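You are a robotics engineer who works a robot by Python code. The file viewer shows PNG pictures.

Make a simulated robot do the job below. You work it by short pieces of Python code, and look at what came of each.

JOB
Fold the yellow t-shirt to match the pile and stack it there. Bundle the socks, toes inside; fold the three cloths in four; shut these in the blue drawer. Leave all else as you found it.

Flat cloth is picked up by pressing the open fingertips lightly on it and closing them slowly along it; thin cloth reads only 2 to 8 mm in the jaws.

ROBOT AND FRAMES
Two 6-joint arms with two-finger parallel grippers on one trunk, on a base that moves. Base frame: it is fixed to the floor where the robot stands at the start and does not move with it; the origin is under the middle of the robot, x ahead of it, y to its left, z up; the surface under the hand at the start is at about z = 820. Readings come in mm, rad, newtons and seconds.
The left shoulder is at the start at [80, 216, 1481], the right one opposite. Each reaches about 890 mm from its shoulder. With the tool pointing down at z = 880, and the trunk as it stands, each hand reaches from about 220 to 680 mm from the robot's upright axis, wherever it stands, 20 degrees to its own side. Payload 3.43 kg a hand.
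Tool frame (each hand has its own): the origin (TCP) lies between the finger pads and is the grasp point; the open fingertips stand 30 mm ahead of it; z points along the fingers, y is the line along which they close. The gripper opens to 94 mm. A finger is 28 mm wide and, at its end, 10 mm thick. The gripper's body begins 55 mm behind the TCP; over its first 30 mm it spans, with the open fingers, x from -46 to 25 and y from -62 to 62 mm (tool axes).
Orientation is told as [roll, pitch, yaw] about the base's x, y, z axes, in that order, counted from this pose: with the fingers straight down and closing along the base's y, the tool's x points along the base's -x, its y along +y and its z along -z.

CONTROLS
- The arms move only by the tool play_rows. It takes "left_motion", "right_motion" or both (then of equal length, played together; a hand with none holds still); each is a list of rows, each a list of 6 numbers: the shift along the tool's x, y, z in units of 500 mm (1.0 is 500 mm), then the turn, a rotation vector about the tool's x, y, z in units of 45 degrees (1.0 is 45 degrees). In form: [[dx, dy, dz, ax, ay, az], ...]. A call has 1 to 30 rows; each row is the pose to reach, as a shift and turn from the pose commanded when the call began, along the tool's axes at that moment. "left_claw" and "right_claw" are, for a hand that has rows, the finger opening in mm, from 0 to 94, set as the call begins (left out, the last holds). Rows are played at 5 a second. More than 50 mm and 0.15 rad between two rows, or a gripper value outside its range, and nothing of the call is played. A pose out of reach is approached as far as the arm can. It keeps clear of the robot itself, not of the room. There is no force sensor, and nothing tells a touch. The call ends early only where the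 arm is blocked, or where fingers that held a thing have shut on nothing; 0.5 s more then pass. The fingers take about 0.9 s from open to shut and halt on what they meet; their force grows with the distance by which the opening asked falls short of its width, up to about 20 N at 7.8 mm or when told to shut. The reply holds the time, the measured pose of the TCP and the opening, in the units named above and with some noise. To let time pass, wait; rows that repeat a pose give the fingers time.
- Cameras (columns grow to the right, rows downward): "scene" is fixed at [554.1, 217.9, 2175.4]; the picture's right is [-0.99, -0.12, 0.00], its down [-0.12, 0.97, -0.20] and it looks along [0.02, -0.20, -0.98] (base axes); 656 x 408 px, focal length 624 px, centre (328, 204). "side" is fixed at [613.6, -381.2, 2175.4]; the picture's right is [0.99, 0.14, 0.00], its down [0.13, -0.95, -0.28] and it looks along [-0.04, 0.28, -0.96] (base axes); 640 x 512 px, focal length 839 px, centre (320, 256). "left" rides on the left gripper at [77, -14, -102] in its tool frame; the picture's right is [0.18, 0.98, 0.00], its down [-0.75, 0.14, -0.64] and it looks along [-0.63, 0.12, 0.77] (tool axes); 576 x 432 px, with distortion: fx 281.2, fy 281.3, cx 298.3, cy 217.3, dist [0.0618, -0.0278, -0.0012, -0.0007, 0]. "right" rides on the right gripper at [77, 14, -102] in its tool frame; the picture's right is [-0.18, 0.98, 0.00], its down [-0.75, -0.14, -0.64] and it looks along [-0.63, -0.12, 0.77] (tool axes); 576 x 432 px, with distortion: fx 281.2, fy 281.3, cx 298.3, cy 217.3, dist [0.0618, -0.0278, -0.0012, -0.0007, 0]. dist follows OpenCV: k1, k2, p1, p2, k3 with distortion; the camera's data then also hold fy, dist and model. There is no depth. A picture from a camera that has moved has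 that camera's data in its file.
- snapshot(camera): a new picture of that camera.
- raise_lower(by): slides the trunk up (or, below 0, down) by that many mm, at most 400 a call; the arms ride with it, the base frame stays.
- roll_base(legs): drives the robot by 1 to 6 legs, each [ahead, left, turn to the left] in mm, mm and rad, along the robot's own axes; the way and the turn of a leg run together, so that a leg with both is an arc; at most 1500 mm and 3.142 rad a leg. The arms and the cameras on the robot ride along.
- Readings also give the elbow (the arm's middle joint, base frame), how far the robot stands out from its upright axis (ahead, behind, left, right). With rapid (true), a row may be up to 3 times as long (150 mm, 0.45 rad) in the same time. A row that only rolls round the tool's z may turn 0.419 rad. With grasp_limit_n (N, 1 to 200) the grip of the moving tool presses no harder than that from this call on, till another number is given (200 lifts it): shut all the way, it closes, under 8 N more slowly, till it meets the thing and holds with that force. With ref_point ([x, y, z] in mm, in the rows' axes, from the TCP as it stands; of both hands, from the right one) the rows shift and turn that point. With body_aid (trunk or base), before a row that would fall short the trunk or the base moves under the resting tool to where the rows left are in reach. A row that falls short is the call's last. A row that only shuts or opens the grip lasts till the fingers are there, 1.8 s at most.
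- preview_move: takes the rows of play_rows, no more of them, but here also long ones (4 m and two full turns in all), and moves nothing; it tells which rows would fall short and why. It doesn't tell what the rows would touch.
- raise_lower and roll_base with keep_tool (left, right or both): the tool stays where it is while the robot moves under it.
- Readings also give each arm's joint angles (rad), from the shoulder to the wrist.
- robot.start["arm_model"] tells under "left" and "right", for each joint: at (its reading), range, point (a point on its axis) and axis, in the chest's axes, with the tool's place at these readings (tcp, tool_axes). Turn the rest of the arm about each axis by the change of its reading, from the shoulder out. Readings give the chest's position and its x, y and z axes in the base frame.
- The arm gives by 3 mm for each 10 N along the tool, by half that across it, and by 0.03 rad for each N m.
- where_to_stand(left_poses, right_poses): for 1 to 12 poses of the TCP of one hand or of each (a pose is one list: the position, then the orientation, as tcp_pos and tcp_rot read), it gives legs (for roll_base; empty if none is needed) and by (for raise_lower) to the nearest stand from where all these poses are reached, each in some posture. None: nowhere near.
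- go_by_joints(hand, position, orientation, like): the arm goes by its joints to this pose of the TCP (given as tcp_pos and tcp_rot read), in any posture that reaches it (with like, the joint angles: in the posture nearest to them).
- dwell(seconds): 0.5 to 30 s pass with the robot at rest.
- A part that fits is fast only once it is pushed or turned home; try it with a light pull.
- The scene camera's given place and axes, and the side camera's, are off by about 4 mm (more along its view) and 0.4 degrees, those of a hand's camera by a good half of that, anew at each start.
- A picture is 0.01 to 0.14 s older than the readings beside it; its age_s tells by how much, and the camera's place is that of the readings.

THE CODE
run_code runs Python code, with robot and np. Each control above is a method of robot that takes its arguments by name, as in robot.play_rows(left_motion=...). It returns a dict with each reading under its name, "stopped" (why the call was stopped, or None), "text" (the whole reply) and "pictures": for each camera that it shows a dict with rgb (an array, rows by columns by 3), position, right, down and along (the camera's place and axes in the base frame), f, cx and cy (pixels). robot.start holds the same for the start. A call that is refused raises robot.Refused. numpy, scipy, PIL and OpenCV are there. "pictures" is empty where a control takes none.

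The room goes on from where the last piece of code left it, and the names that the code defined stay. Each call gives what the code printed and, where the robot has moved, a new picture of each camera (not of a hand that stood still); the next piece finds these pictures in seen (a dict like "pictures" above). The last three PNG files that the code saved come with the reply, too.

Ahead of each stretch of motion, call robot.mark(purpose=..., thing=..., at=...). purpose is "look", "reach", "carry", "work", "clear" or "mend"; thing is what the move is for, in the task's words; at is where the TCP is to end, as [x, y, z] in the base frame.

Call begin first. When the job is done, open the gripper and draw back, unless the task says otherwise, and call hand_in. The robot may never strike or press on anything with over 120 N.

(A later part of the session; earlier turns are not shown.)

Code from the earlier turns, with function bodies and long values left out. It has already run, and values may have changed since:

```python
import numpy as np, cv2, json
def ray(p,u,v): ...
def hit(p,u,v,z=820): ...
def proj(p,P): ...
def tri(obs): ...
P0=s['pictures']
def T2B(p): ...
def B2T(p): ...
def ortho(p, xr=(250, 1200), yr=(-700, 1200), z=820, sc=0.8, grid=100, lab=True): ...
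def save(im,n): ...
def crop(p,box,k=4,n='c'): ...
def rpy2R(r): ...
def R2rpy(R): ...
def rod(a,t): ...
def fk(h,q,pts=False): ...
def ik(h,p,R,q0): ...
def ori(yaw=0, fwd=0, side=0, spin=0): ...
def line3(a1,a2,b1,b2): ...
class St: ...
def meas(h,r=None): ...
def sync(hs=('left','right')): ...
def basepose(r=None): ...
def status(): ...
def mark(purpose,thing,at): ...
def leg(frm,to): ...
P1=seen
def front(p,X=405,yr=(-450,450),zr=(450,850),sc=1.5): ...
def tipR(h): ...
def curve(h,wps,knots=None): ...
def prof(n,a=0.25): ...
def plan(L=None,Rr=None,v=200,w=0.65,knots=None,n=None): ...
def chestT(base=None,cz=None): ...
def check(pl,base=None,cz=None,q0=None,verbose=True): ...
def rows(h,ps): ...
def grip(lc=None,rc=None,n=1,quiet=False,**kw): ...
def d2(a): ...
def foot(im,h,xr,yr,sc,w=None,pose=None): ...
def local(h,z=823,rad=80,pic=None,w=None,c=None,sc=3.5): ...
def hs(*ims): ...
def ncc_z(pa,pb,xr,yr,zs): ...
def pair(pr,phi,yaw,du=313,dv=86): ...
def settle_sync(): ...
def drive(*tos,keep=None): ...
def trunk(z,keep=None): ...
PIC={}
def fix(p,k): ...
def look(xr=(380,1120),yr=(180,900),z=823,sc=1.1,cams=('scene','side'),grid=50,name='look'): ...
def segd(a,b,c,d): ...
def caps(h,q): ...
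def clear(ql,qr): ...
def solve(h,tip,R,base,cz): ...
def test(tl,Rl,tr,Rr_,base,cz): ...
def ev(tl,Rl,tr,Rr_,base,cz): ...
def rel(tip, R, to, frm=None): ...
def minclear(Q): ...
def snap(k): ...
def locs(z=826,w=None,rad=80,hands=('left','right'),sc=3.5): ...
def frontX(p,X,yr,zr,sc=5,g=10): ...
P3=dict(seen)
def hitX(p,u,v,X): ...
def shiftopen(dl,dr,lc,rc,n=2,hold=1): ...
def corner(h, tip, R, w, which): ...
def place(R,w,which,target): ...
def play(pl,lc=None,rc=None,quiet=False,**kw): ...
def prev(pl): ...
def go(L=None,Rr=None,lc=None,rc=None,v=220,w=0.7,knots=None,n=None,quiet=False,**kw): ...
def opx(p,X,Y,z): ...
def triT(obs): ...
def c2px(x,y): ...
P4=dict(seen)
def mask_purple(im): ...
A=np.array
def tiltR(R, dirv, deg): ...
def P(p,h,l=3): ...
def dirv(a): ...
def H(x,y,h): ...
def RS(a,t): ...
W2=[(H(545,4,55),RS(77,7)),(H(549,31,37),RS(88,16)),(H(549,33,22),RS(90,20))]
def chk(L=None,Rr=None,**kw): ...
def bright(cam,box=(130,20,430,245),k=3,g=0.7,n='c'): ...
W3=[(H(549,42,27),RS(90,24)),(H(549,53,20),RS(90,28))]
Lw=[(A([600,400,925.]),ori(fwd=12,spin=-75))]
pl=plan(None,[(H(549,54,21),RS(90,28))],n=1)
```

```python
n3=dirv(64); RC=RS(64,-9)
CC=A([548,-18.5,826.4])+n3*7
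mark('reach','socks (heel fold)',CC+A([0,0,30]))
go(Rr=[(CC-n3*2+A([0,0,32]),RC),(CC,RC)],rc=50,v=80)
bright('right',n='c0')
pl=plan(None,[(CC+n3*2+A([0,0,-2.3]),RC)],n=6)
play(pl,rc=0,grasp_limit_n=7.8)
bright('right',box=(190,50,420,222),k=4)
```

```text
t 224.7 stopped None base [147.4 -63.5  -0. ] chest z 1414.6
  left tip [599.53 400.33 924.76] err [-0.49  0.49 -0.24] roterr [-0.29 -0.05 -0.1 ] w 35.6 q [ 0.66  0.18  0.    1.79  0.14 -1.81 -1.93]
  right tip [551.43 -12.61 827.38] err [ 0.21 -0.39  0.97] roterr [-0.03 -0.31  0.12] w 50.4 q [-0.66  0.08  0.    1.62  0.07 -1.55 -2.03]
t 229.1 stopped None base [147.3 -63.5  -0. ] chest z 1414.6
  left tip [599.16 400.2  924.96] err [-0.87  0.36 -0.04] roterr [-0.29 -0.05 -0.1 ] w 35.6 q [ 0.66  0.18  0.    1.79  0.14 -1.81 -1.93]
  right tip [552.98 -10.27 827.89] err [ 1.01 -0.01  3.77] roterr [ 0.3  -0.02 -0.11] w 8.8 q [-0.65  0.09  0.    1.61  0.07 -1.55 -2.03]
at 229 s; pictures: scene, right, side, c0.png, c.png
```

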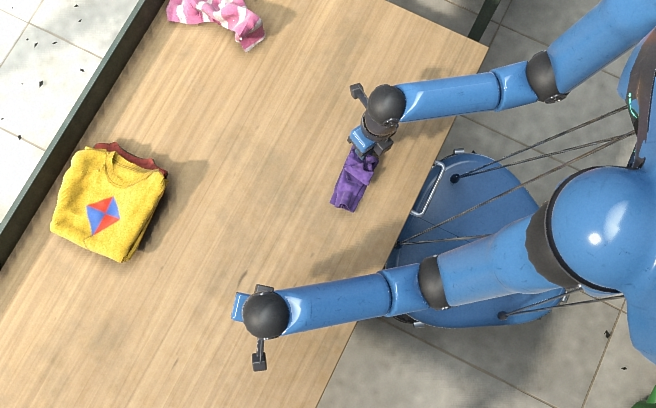

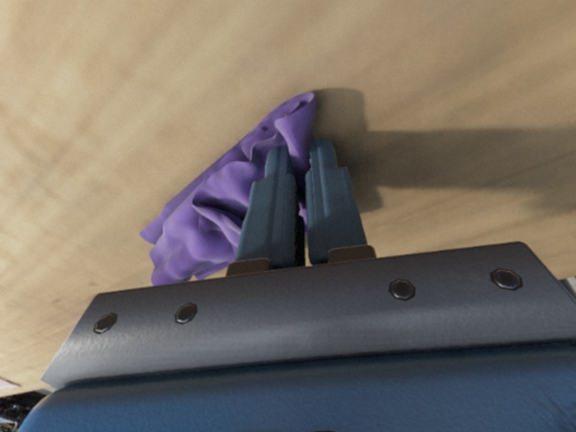

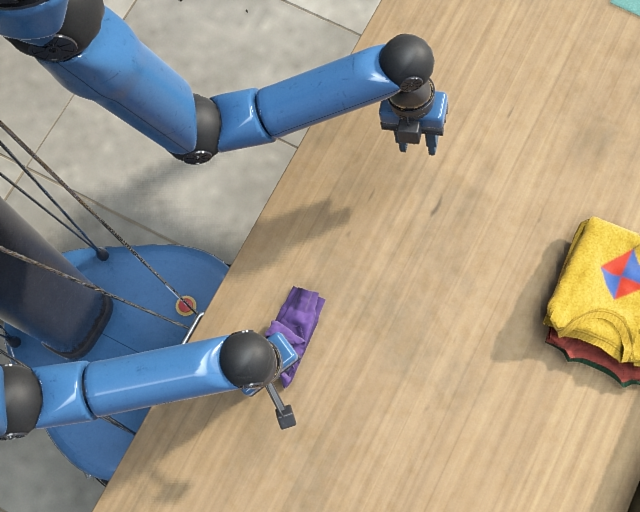

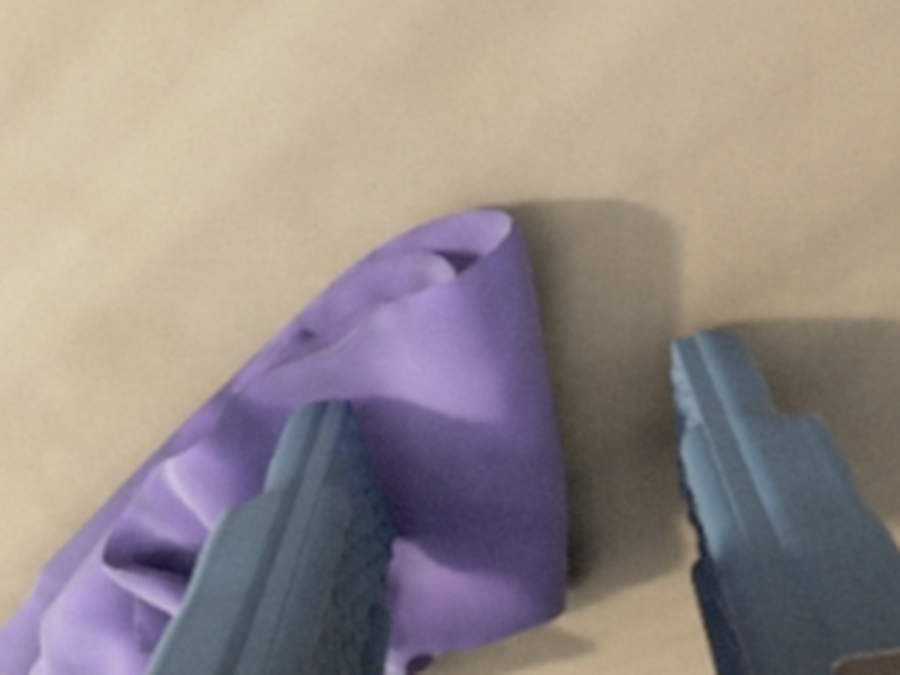

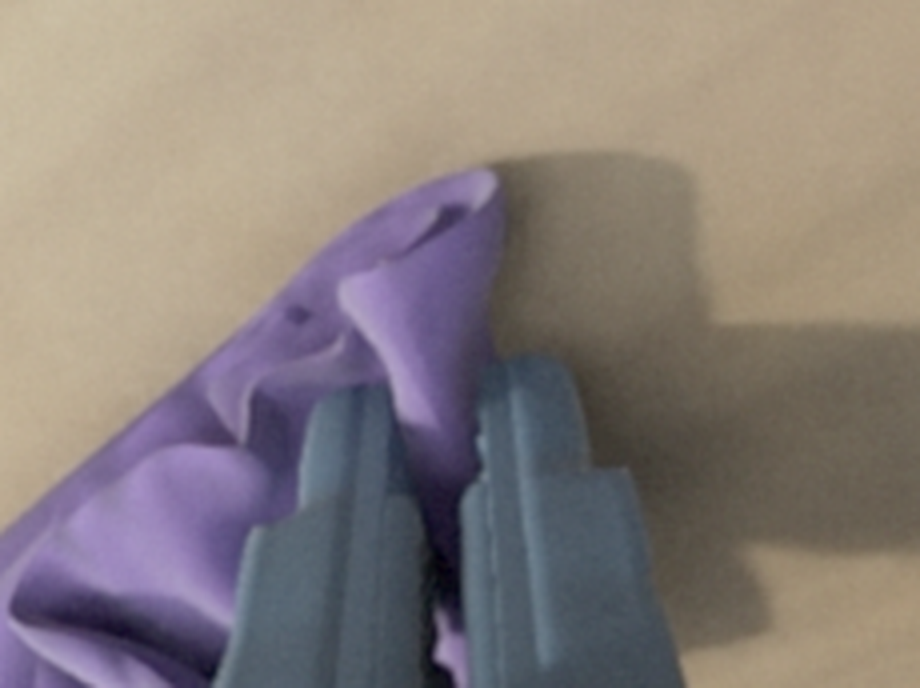

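```python
def RS2(a,t,d=92): return tiltR(ori(spin=90+a),dirv(d),t)
W4=[(H(553,-6,32),RS2(66,-6)),(H(553,14,58),RS2(74,0)),(H(552,50,66),RS2(85,7)),(H(550,88,52),RS2(96,16)),(H(549,103,26),RS2(102,25))]
if chk(None,W4,v=90):
    mark('work','socks (last turn of the roll)',W4[-1][0]+A([0,0,27]))
    go(Rr=W4,rc=0,v=90,grasp_limit_n=200)
    bright('right')
    look((440,640),(-80,210),z=826,sc=2.4,grid=20,name='a')
```

```text
left n 14 maxerr 0.0 bad [] 
   qmin [ 0.65  0.18  0.    1.79  0.13 -1.8  -1.92] qmax [ 0.65  0.18  0.    1.79  0.13 -1.8  -1.92] maxstep 0.00
right n 14 maxerr 0.0 bad [] 
   qmin [-0.99  0.1   0.    0.48 -0.25 -1.87 -2.35] qmax [-0.65  0.79  0.    1.61  0.08 -1.58 -2.04] maxstep 0.19
True (13, (np.float64(69.76823163106295), 'fore', 'wrist'))
right hand would fall short: row 14 (row 14: the arm would meet the robot's body; short by 3.0 mm and 0.017 rad; the last pose is in reach with the trunk moved by -50.0 mm; with body_aid the robot looks for a place from which the rows are in reach)
right n 14 maxerr 0.0 bad [] 
   qmin [-0.99  0.1   0.    0.48 -0.25 -1.87 -2.35] qmax [-0.65  0.79  0.    1.61  0.08 -1.58 -2.04] maxstep 0.19
Traceback (most recent call last):
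  File "code106", line 6, in <module>
    go(Rr=W4,rc=0,v=90,grasp_limit_n=200)
    ~~^^^^^^^^^^^^^^^^^^^^^^^^^^^^^^^^^^^
  File "code57", line 25, in go
    check(pl); raise Exception('not reachable')
               ^^^^^^^^^^^^^^^^^^^^^^^^^^^^^^^^
Exception: not reachable
at 229 s; pictures: scene, side
```

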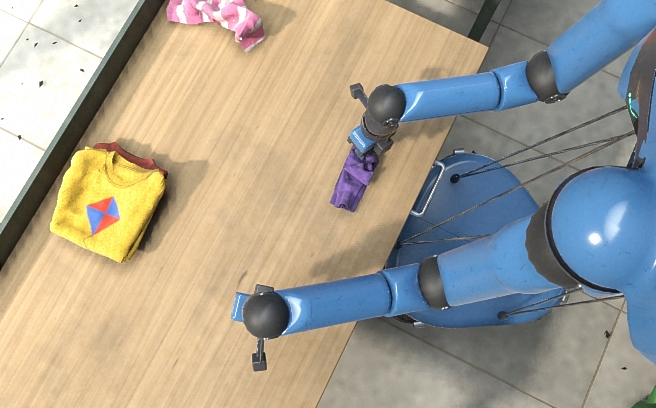

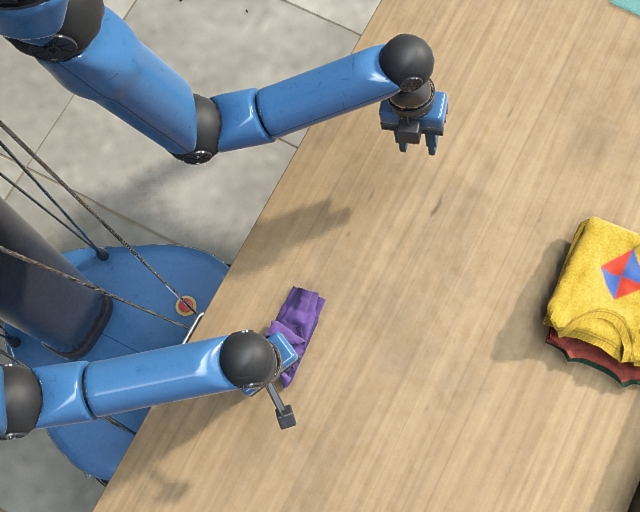

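```python
W4=[(H(553,-6,32),RS2(66,-6)),(H(553,14,58),RS2(74,-1)),(H(552,50,66),RS2(85,4)),(H(550,89,52),RS2(96,10)),(H(549,104,25),RS2(102,15))]
if chk(None,W4,v=90):
    mark('work','socks (last turn of the roll)',W4[-1][0]+A([0,0,27]))
    go(Rr=W4,rc=0,v=90,grasp_limit_n=200)
    bright('right')
    look((440,640),(-80,210),z=826,sc=2.4,grid=20,name='a')
```

```text
left n 13 maxerr 0.0 bad [] 
   qmin [ 0.65  0.18  0.    1.79  0.13 -1.8  -1.92] qmax [ 0.65  0.18  0.    1.79  0.13 -1.8  -1.92] maxstep 0.00
right n 13 maxerr 0.0 bad [] 
   qmin [-0.95  0.1   0.    0.89 -0.16 -1.85 -2.41] qmax [-0.65  0.59  0.    1.61  0.08 -1.58 -2.04] maxstep 0.12
True (12, (np.float64(94.32441553290084), 'fore', 'wrist'))
t 232.2 stopped None base [147.4 -63.5   0. ] chest z 1414.6
  left tip [599.66 400.48 924.66] err [-0.33  0.65 -0.34] roterr [-0.31  0.01 -0.1 ] w 35.6 q [ 0.66  0.18  0.    1.79  0.14 -1.81 -1.93]
  right tip [549.35 103.38 845.11] err [ 0.3  -0.65 -0.28] roterr [ 0.07 -0.04  0.21] w 7.6 q [-0.95  0.59  0.    0.9  -0.16 -1.7  -2.41]
at 232 s; pictures: scene, right, side, c.png, a.png
```

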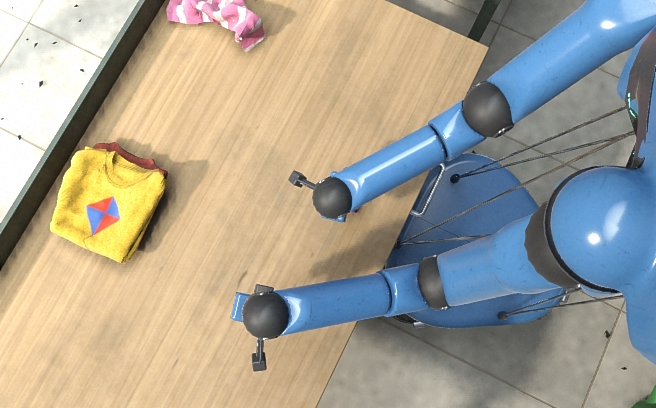

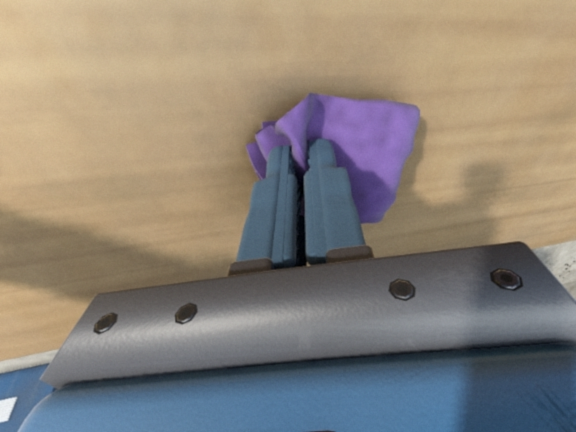

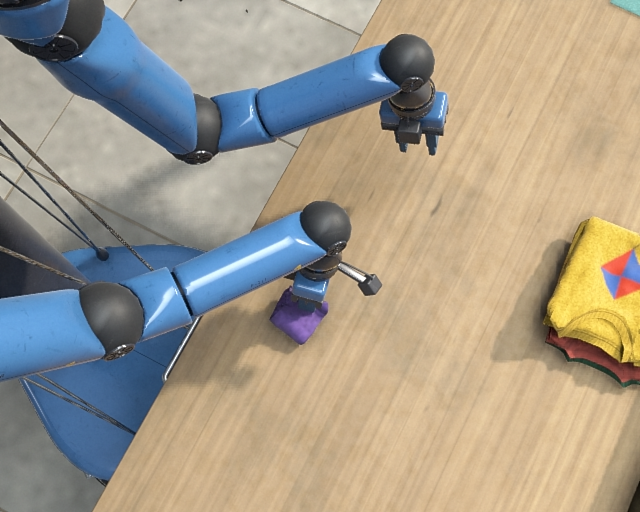

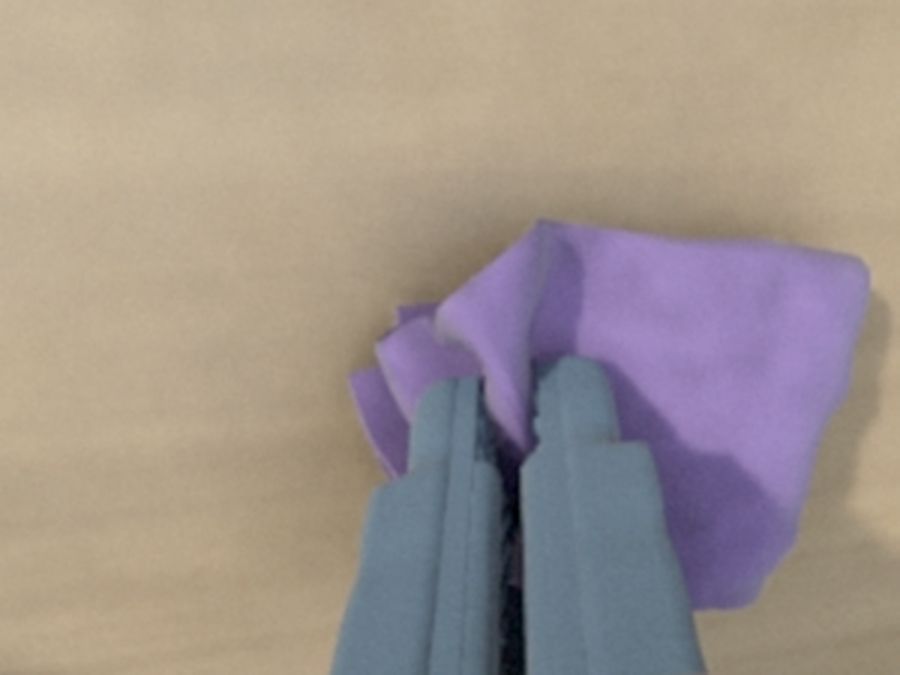

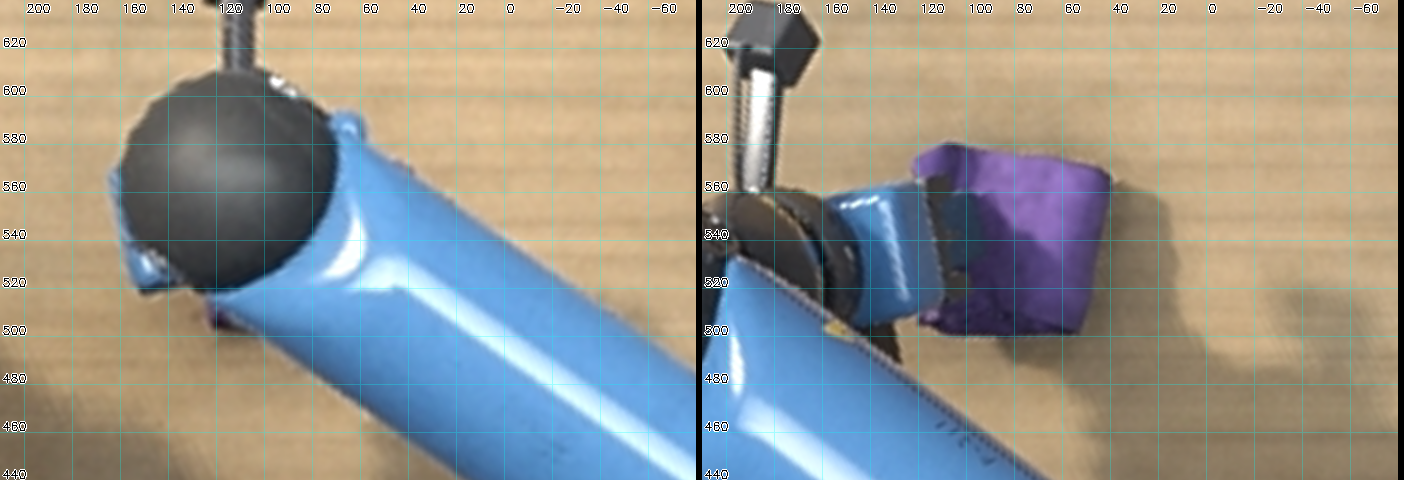

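```python
W5=[(H(543,111,18),RS2(100,15))]
go(Rr=W5,v=40)
mark('clear','socks',H(560,80,110))
pl=plan(None,[(H(543,112,19),RS2(100,15))],n=1); play(pl,rc=30)
go(Rr=[(H(543,119,48),RS2(100,11)),(H(575,85,80),RS2(95,0))],v=100)
bright('right')
look((440,640),(-80,210),z=835,sc=2.4,grid=20,name='a')
```

```text
t 233.0 stopped None base [147.4 -63.5   0. ] chest z 1414.6
  left tip [599.66 400.48 924.66] err [-0.33  0.65 -0.34] roterr [-0.31  0.01 -0.1 ] w 35.6 q [ 0.66  0.18  0.    1.79  0.14 -1.81 -1.93]
  right tip [543.78 110.79 838.51] err [ 0.85 -0.24  0.12] roterr [ 0.06  0.12 -0.04] w 8.0 q [-0.96  0.61  0.    0.84 -0.15 -1.67 -2.35]
t 233.9 stopped None base [147.3 -63.4   0. ] chest z 1414.5
  left tip [599.69 400.71 924.46] err [-0.31  0.87 -0.54] roterr [-0.31  0.01 -0.1 ] w 35.6 q [ 0.66  0.18  0.    1.79  0.14 -1.81 -1.93]
  right tip [543.41 112.14 838.31] err [ 0.48  0.11 -1.08] roterr [ 0.06  0.12 -0.04] w 29.6 q [-0.97  0.61  0.    0.84 -0.15 -1.66 -2.35]
t 235.7 stopped None base [147.4 -63.5   0. ] chest z 1414.5
  left tip [599.95 400.27 924.36] err [-0.05  0.44 -0.64] roterr [-0.31  0.01 -0.1 ] w 35.6 q [ 0.66  0.18  0.    1.79  0.14 -1.81 -1.93]
  right tip [575.3   84.15 900.  ] err [ 0.22 -0.85 -0.4 ] roterr [ 0.01 -0.17 -0.12] w 29.6 q [-0.81  0.43  0.    1.37 -0.   -1.79 -2.42]
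at 236 s; pictures: scene, right, side, c.png, a.png
```

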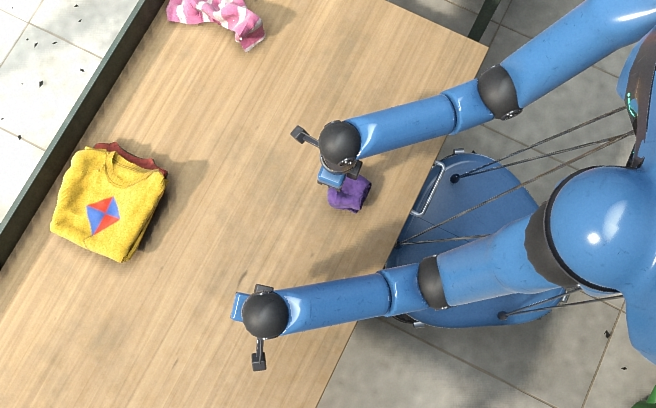

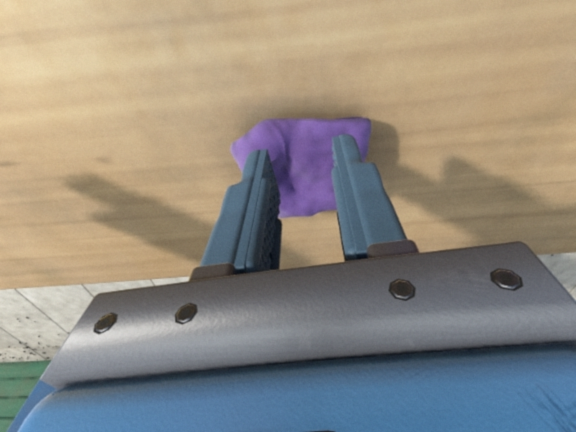

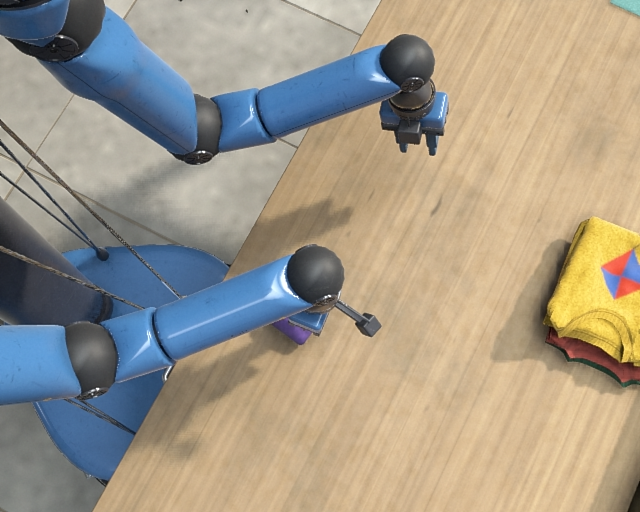

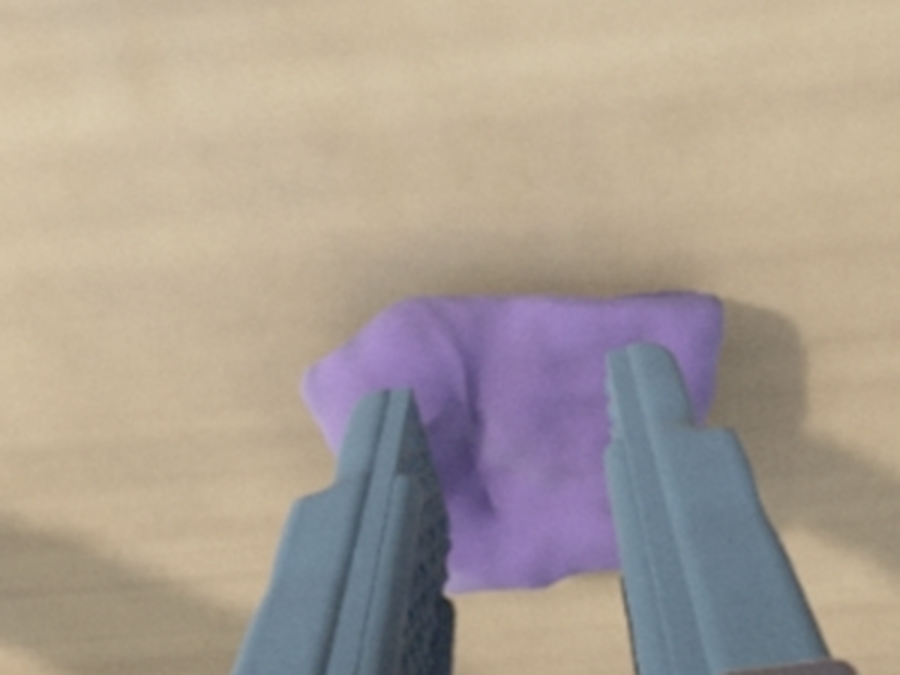

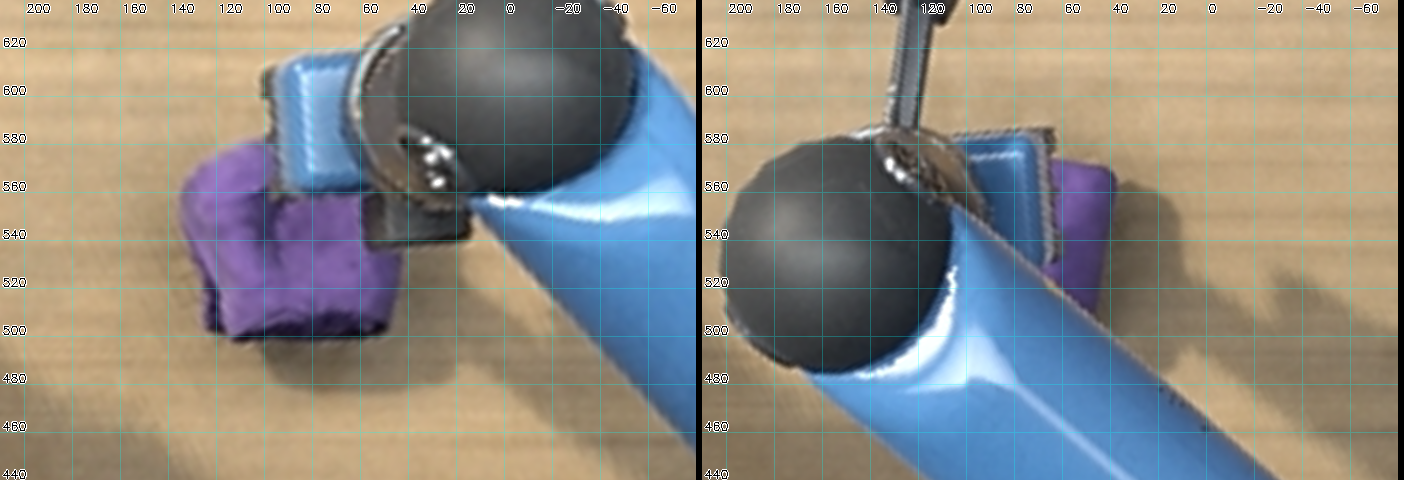

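```python
ps=snap('scene'); pd=snap('side')
a=ortho(ps,(830,1180),(-420,-60),z=828,sc=2.0,grid=50)
b=ortho(P4,(830,1180),(-420,-60),z=828,sc=2.0,grid=50)
save(hs(np.array(a),np.array(b)),'a')
crop(ps,(140,0,300,70),7,'c')
save(P4['rgb'],'p4')
print(type(P4),P4.keys(),P4['position'])
```

```text
Traceback (most recent call last):
  File "code109", line 4, in <module>
    b=ortho(P4,(830,1180),(-420,-60),z=828,sc=2.0,grid=50)
  File "code3", line 10, in ortho
    uv=proj(p,P).astype(np.float32)
       ~~~~^^^^^
  File "code2", line 14, in proj
    P=np.asarray(P,float); q=P-np.array(p['position'])
                                        ~^^^^^^^^^^^^
KeyError: 'position'
at 236 s; pictures: none, as the robot has not moved
```

```python
print(P4.keys(), P3.keys())
p4=P4['left']
a=ortho(ps,(830,1180),(-420,-60),z=828,sc=2.0,grid=50)
b=ortho(p4,(830,1180),(-420,-60),z=828,sc=2.0,grid=50)
save(hs(np.array(a),np.array(b)),'a')
crop(ps,(140,0,300,70),7,'c')
save(p4['rgb'],'p4')
print(B2T(np.array(p4['position'])))
```

```text
dict_keys(['scene', 'right', 'left', 'side']) dict_keys(['scene', 'right', 'left', 'side'])
[1058.36  348.6  1219.2 ]
at 236 s; pictures: a.png, c.png, p4.png
```

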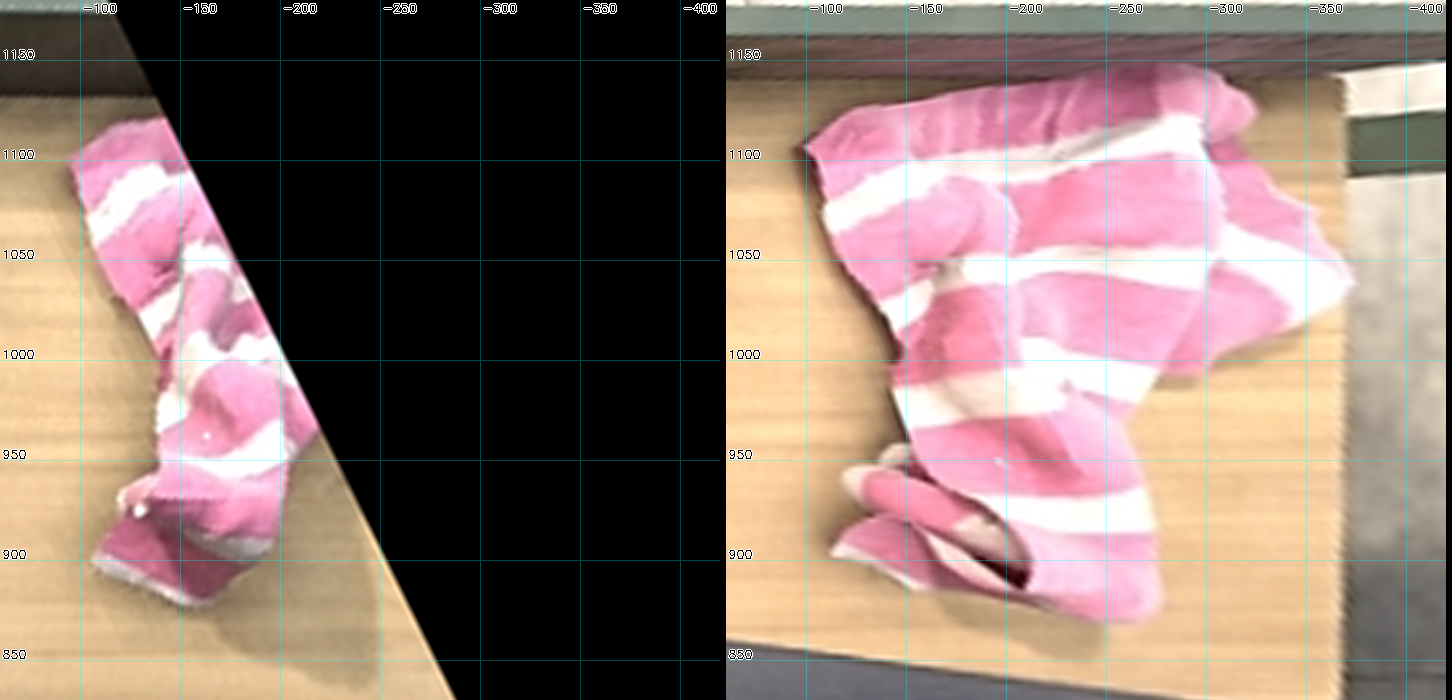

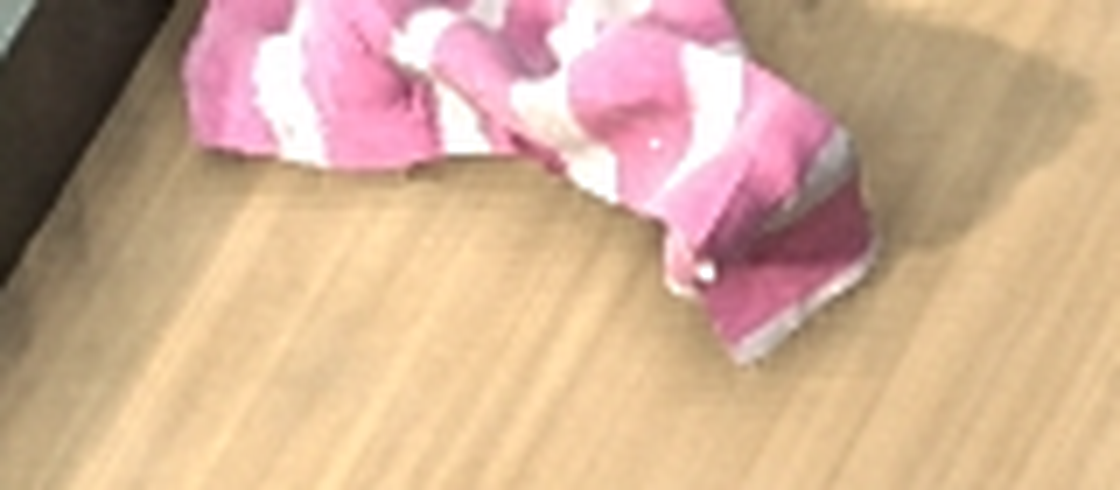

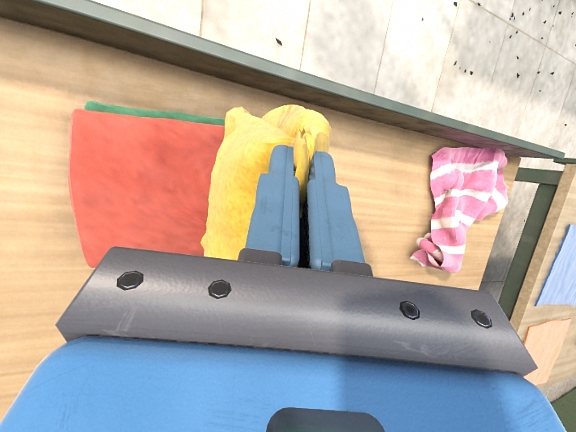

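```python
bp=basepose()
for sp in (-27,153):
  for t in (0,10,15,20,25,30):
    R=tiltR(ori(spin=sp),dirv(-27),-t)
    q,e=solve('right',A([903,-128,824.]),R,bp,1414)
    print(sp,t,np.round(q,2),round(float(e),1))
crop(p4,(490,140,576,420),3,'c')
print(robot.start['arm_model']['right'])
```

```text
-27 0 [-0.22  0.96  0.    0.22  0.   -0.96  0.69] 72.3
-27 10 [-0.25  0.94  0.    0.22 -0.13 -0.88  0.78] 54.4
-27 15 [-0.27  0.93  0.    0.22 -0.21 -0.84  0.85] 46.7
-27 20 [-0.29  0.92  0.    0.22 -0.3  -0.79  0.92] 40.0
-27 25 [-0.31  0.9   0.    0.22 -0.4  -0.76  1.01] 34.4
-27 30 [-0.33  0.89  0.    0.22 -0.52 -0.72  1.11] 30.0
153 0 [-0.22  0.96  0.    0.22  0.   -0.96 -2.45] 72.3
153 10 [-0.25  0.94  0.    0.22 -0.13 -0.88 -2.36] 54.5
153 15 [-0.27  0.93  0.    0.22 -0.21 -0.84 -2.29] 46.7
153 20 [-0.29  0.92  0.    0.22 -0.3  -0.79 -2.22] 40.0
153 25 [-0.31  0.9   0.    0.22 -0.4  -0.76 -2.13] 34.4
153 30 [-0.33  0.89  0.    0.22 -0.52 -0.72 -2.03] 30.0
{'at': [0.1042, -0.12113, 0.0, 1.9443, 0.00017, -1.823, -0.10437], 'range': [[-1.8675, 1.8675], [-1.15192, 2.16421], [0.0, 0.0], [0.03491, 2.56563], [-2.86234, 2.86234], [-2.00713, 2.00713], [-3.00197, 3.00197]], 'point': [[79.7, -215.6, 102.1], [79.7, -215.6, 0.2], [66.7, -214.3, -107.7], [72.8, -214.9, -364.0], [179.8, -226.1, -374.5], [387.8, -247.8, -320.5], [387.8, -247.8, -390.5]], 'axis': [[0.0002, 0.0, -1.0], [-0.104, -0.9946, 0.0], [0.0, 0.0, 0.0], [-0.104, -0.9946, 0.0], [0.963, -0.1007, 0.25], [-0.104, -0.9946, -0.0001], [0.0005, 0.0001, -1.0]], 'slides': [False, False, False, False, False, False, False], 'tcp': [387.9, -247.8, -525.5], 'tool_axes': [[-1.0, -0.0003, -0.0005], [-0.0003, 1.0, 0.0001], [0.0005, 0.0001, -1.0]]}
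at 236 s; pictures: c.png
```

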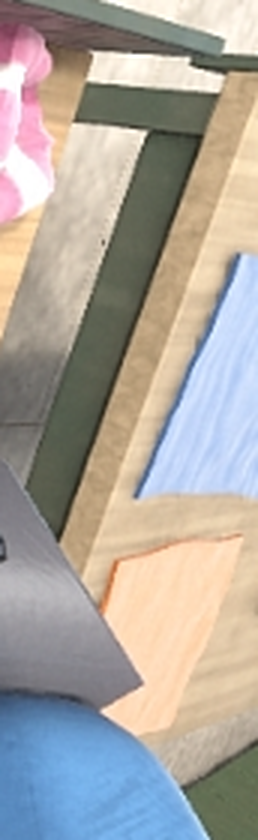

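```python
b=ortho(p4,(600,1250),(-800,-250),z=820,sc=1.1,grid=50)
save(np.array(b),'a')
print(type(PIC), len(PIC) if hasattr(PIC,'__len__') else '')
for nm,PP in [('P0',P0),('P1',P1),('P3',P3)]:
    print(nm,list(PP.keys()))
ims=[PP[k]['rgb'] for PP in (P0,P1,P3) for k in ('left','right') if k in PP]
import cv2
rows=[np.hstack(ims[i:i+2]) for i in range(0,len(ims)-1,2)]
save(np.vstack(rows),'b')
print(robot.start['text'][:1500])
```

```text
<class 'dict'> 4
P0 ['scene', 'right', 'left', 'side']
P1 ['scene', 'right', 'left', 'side']
P3 ['scene', 'right', 'left', 'side']
clock: 0.0
left_tcp_pos: [562.6, 219.8, 1052.9]
left_tcp_rot: [-0.002, -0.003, 0.0]
left_grip_width: 94.0
left_joint angles: [0.009, 0.405, 0.0, 1.588, 0.002, -1.99, -0.009]
left_elbow: [257.0, 217.0, 1162.0]
right_tcp_pos: [388.3, -247.8, 954.6]
right_tcp_rot: [0.0, 0.0, 0.0]
right_grip_width: 94.0
right_joint angles: [0.105, -0.12, 0.0, 1.944, 0.0, -1.824, -0.105]
right_elbow: [73.0, -215.0, 1116.0]
trunk travel left (down, up): [-812.0, 28.0]
robot x, y, heading: [1.0, -0.5, -0.0]
stands out: [610.0, 330.0, 300.0, 310.0]
chest position: [0.3, -0.0, 1480.4]
chest axes: [[1.0, 0.0, -0.0002], [0.0, 1.0, 0.0], [0.0002, 0.0, 1.0]]
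at 236 s; pictures: a.png, b.png
```

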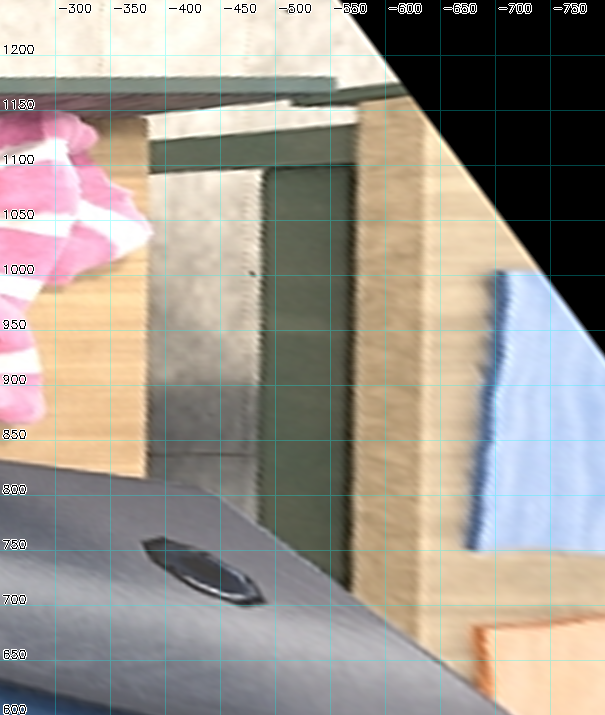

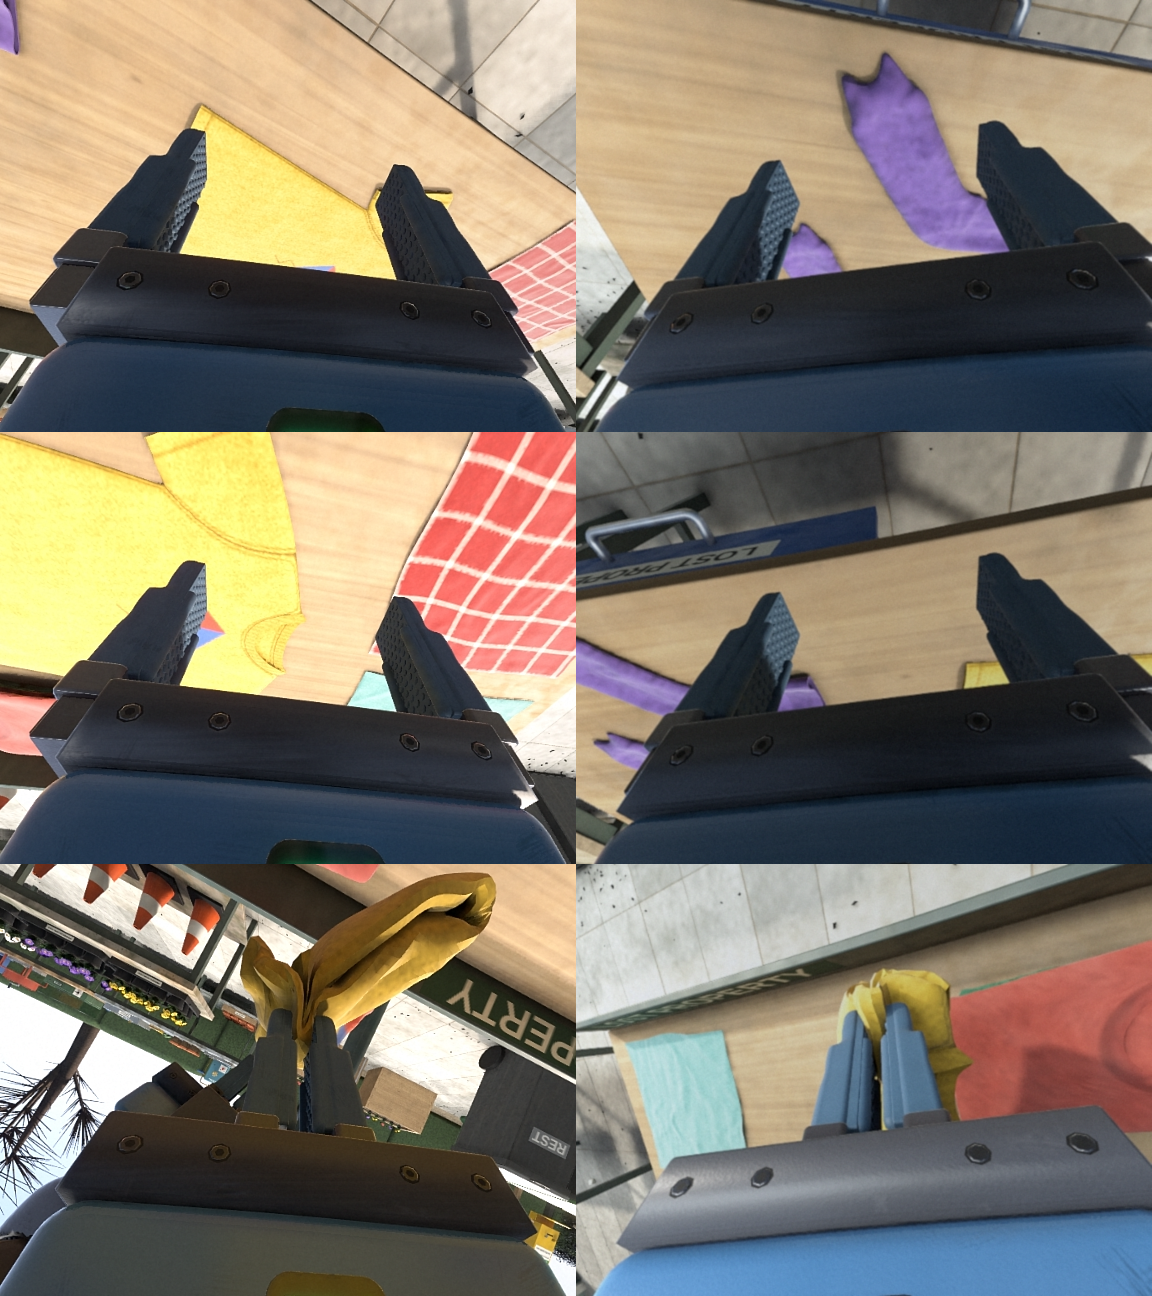

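```python
a=ortho(snap('side'),(-250,520),(-480,350),z=150,sc=0.9,grid=50)
b=ortho(snap('scene'),(-250,520),(-480,350),z=150,sc=0.9,grid=50)
save(hs(np.array(a),np.array(b)),'a')
for base in [(215,-30,0),(215,-30,-8)]:
  for cz in (1414,1390,1360):
    out=[]
    for t in (0,10,20):
        R=tiltR(ori(spin=-27),dirv(-27),-t)
        q,e=solve('right',A([903,-128,824.]),R,base,cz)
        out.append((t,round(float(q[3]),2),round(float(e),1)))
    print(base,cz,out)
```

```text
(215, -30, 0) 1414 [(0, 0.22, 22.8), (10, 0.22, 3.8), (20, 0.63, 0.0)]
(215, -30, 0) 1390 [(0, 0.22, 13.9), (10, 0.51, 0.0), (20, 0.79, 0.0)]
(215, -30, 0) 1360 [(0, 0.22, 3.7), (10, 0.72, 0.0), (20, 0.93, 0.0)]
(215, -30, -8) 1414 [(0, 0.22, 44.1), (10, 0.22, 25.4), (20, 0.22, 10.2)]
(215, -30, -8) 1390 [(0, 0.22, 35.2), (10, 0.22, 16.0), (20, 0.22, 0.1)]
(215, -30, -8) 1360 [(0, 0.22, 25.0), (10, 0.22, 5.2), (20, 0.63, 0.0)]
at 236 s; pictures: a.png
```

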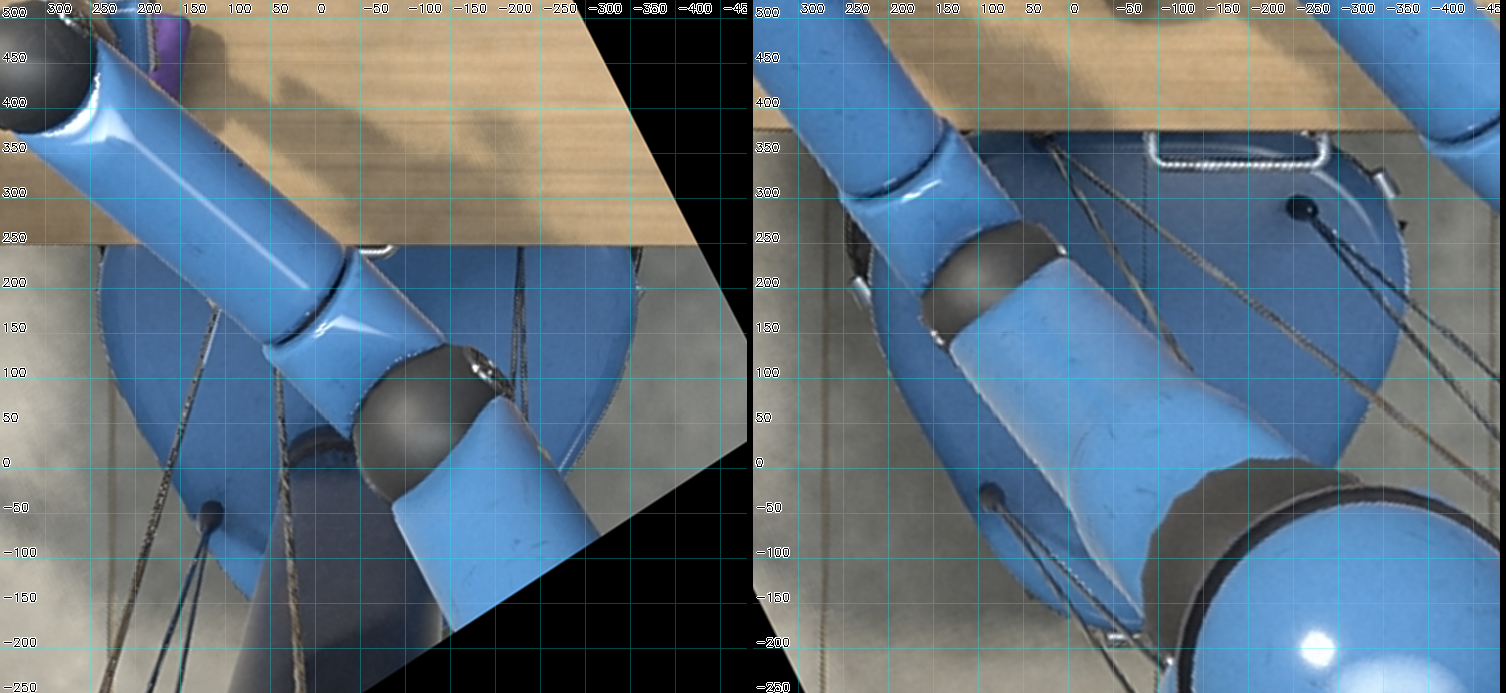

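```python
mark('reach','pink cloth (near corner)',(880,-118,935))
drive((215,0,0))
RA=tiltR(ori(spin=-27),dirv(-27),-20)
tr,Rr0=tipR('right'); tl,Rl0=tipR('left'); print(tr,tl)
Wr=[(A([720,60,915.]),ori(spin=115,fwd=6)),(A([800,-35,915.]),ori(spin=45,fwd=13)),(A([872,-115,905.]),RA)]
Wl=[(A([680,380,925.]),ori(fwd=12,spin=-110)),(A([690,300,925.]),ori(fwd=12,spin=-145)),(A([700,220,925.]),ori(fwd=12,spin=-180))]
chk(Wl,Wr,v=220,w=0.7)
```

```text
t 237.5 stopped None base [215.4  -1.8   0. ] chest z 1414.5
  left tip [668.5  464.11 923.76] err [ 0.77  0.67 -0.69] roterr [-0.04  0.05 -0.  ] w 35.6 q [ 0.66  0.18  0.    1.79  0.14 -1.81 -1.93]
  right tip [643.76 148.13 899.3 ] err [ 0.75  0.66 -0.45] roterr [-0.04  0.05 -0.  ] w 29.6 q [-0.81  0.43  0.    1.36 -0.   -1.79 -2.42]
[643.04 147.49 899.75] [667.75 463.46 924.45]
left n 32 maxerr 26.7 bad [26, 27, 28, 29, 30, 31] 
   qmin [-0.04  0.04  0.    1.79 -0.04 -1.81 -3.  ] qmax [ 0.65  0.18  0.    1.97  0.13 -1.79 -1.94] maxstep 0.05
right n 32 maxerr 0.0 bad [] 
   qmin [-0.81  0.38  0.    1.23 -0.23 -1.79 -2.4 ] qmax [-0.27  0.49  0.    1.49 -0.   -1.47  0.73] maxstep 0.13
False (31, (np.float64(154.44081164411855), 'body', 'cam'))
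at 238 s; pictures: scene, right, left, side
```

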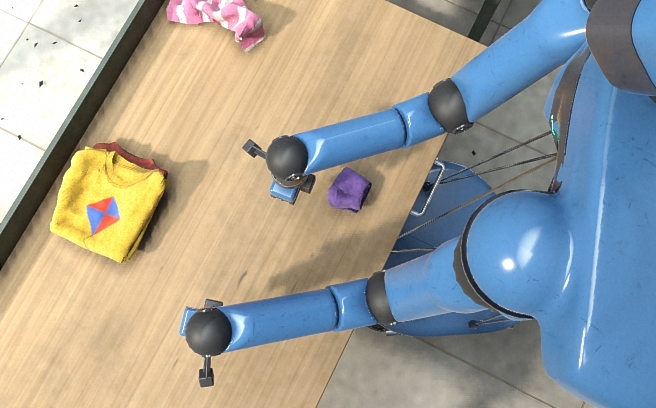

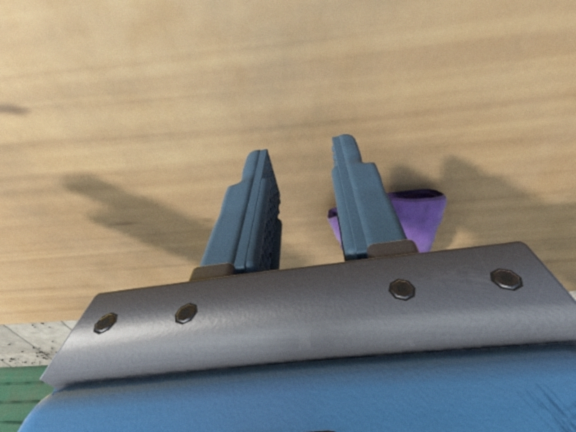

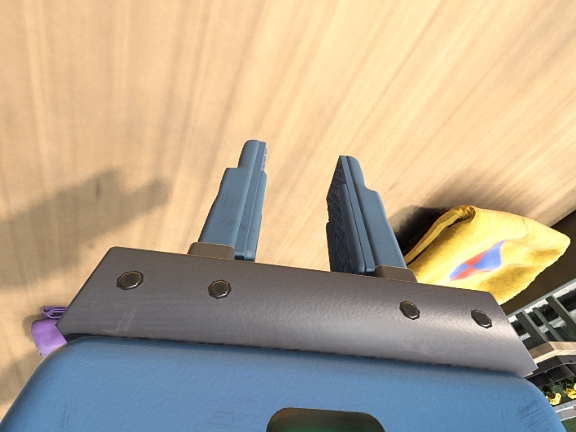

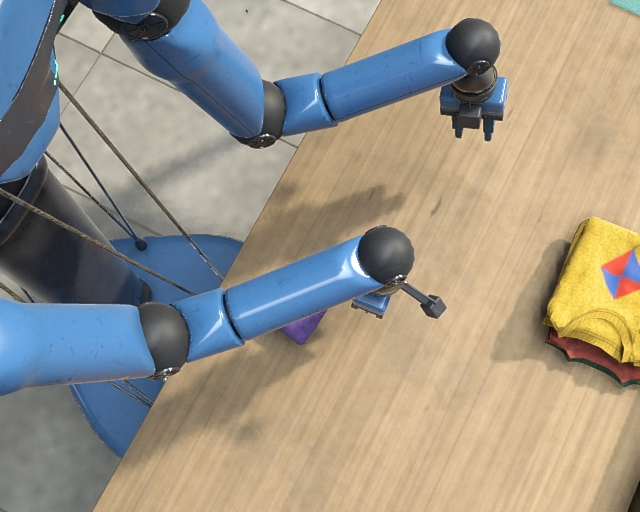

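```python
go(Rr=Wr,rc=30,v=220,w=0.72)
locs(z=822,rad=110,hands=('right',),sc=3.2)
bright('right',box=(100,0,500,300),k=2.5,g=1.0)
```

```text
Traceback (most recent call last):
  File "code115", line 2, in <module>
    go(Rr=Wr,rc=30,v=220,w=0.72)
    ~~^^^^^^^^^^^^^^^^^^^^^^^^^^
  File "code57", line 24, in go
    if not prev(pl):
           ~~~~^^^^
  File "code57", line 19, in prev
    t=robot.preview_move(**{h+'_motion':rows(h,[ps[i] for i in idx]) for h,ps in pl.items()})['text']
                                        ~~~~^^^^^^^^^^^^^^^^^^^^^^^^
TypeError: 'list' object is not callable
at 238 s; pictures: none, as the robot has not moved
```

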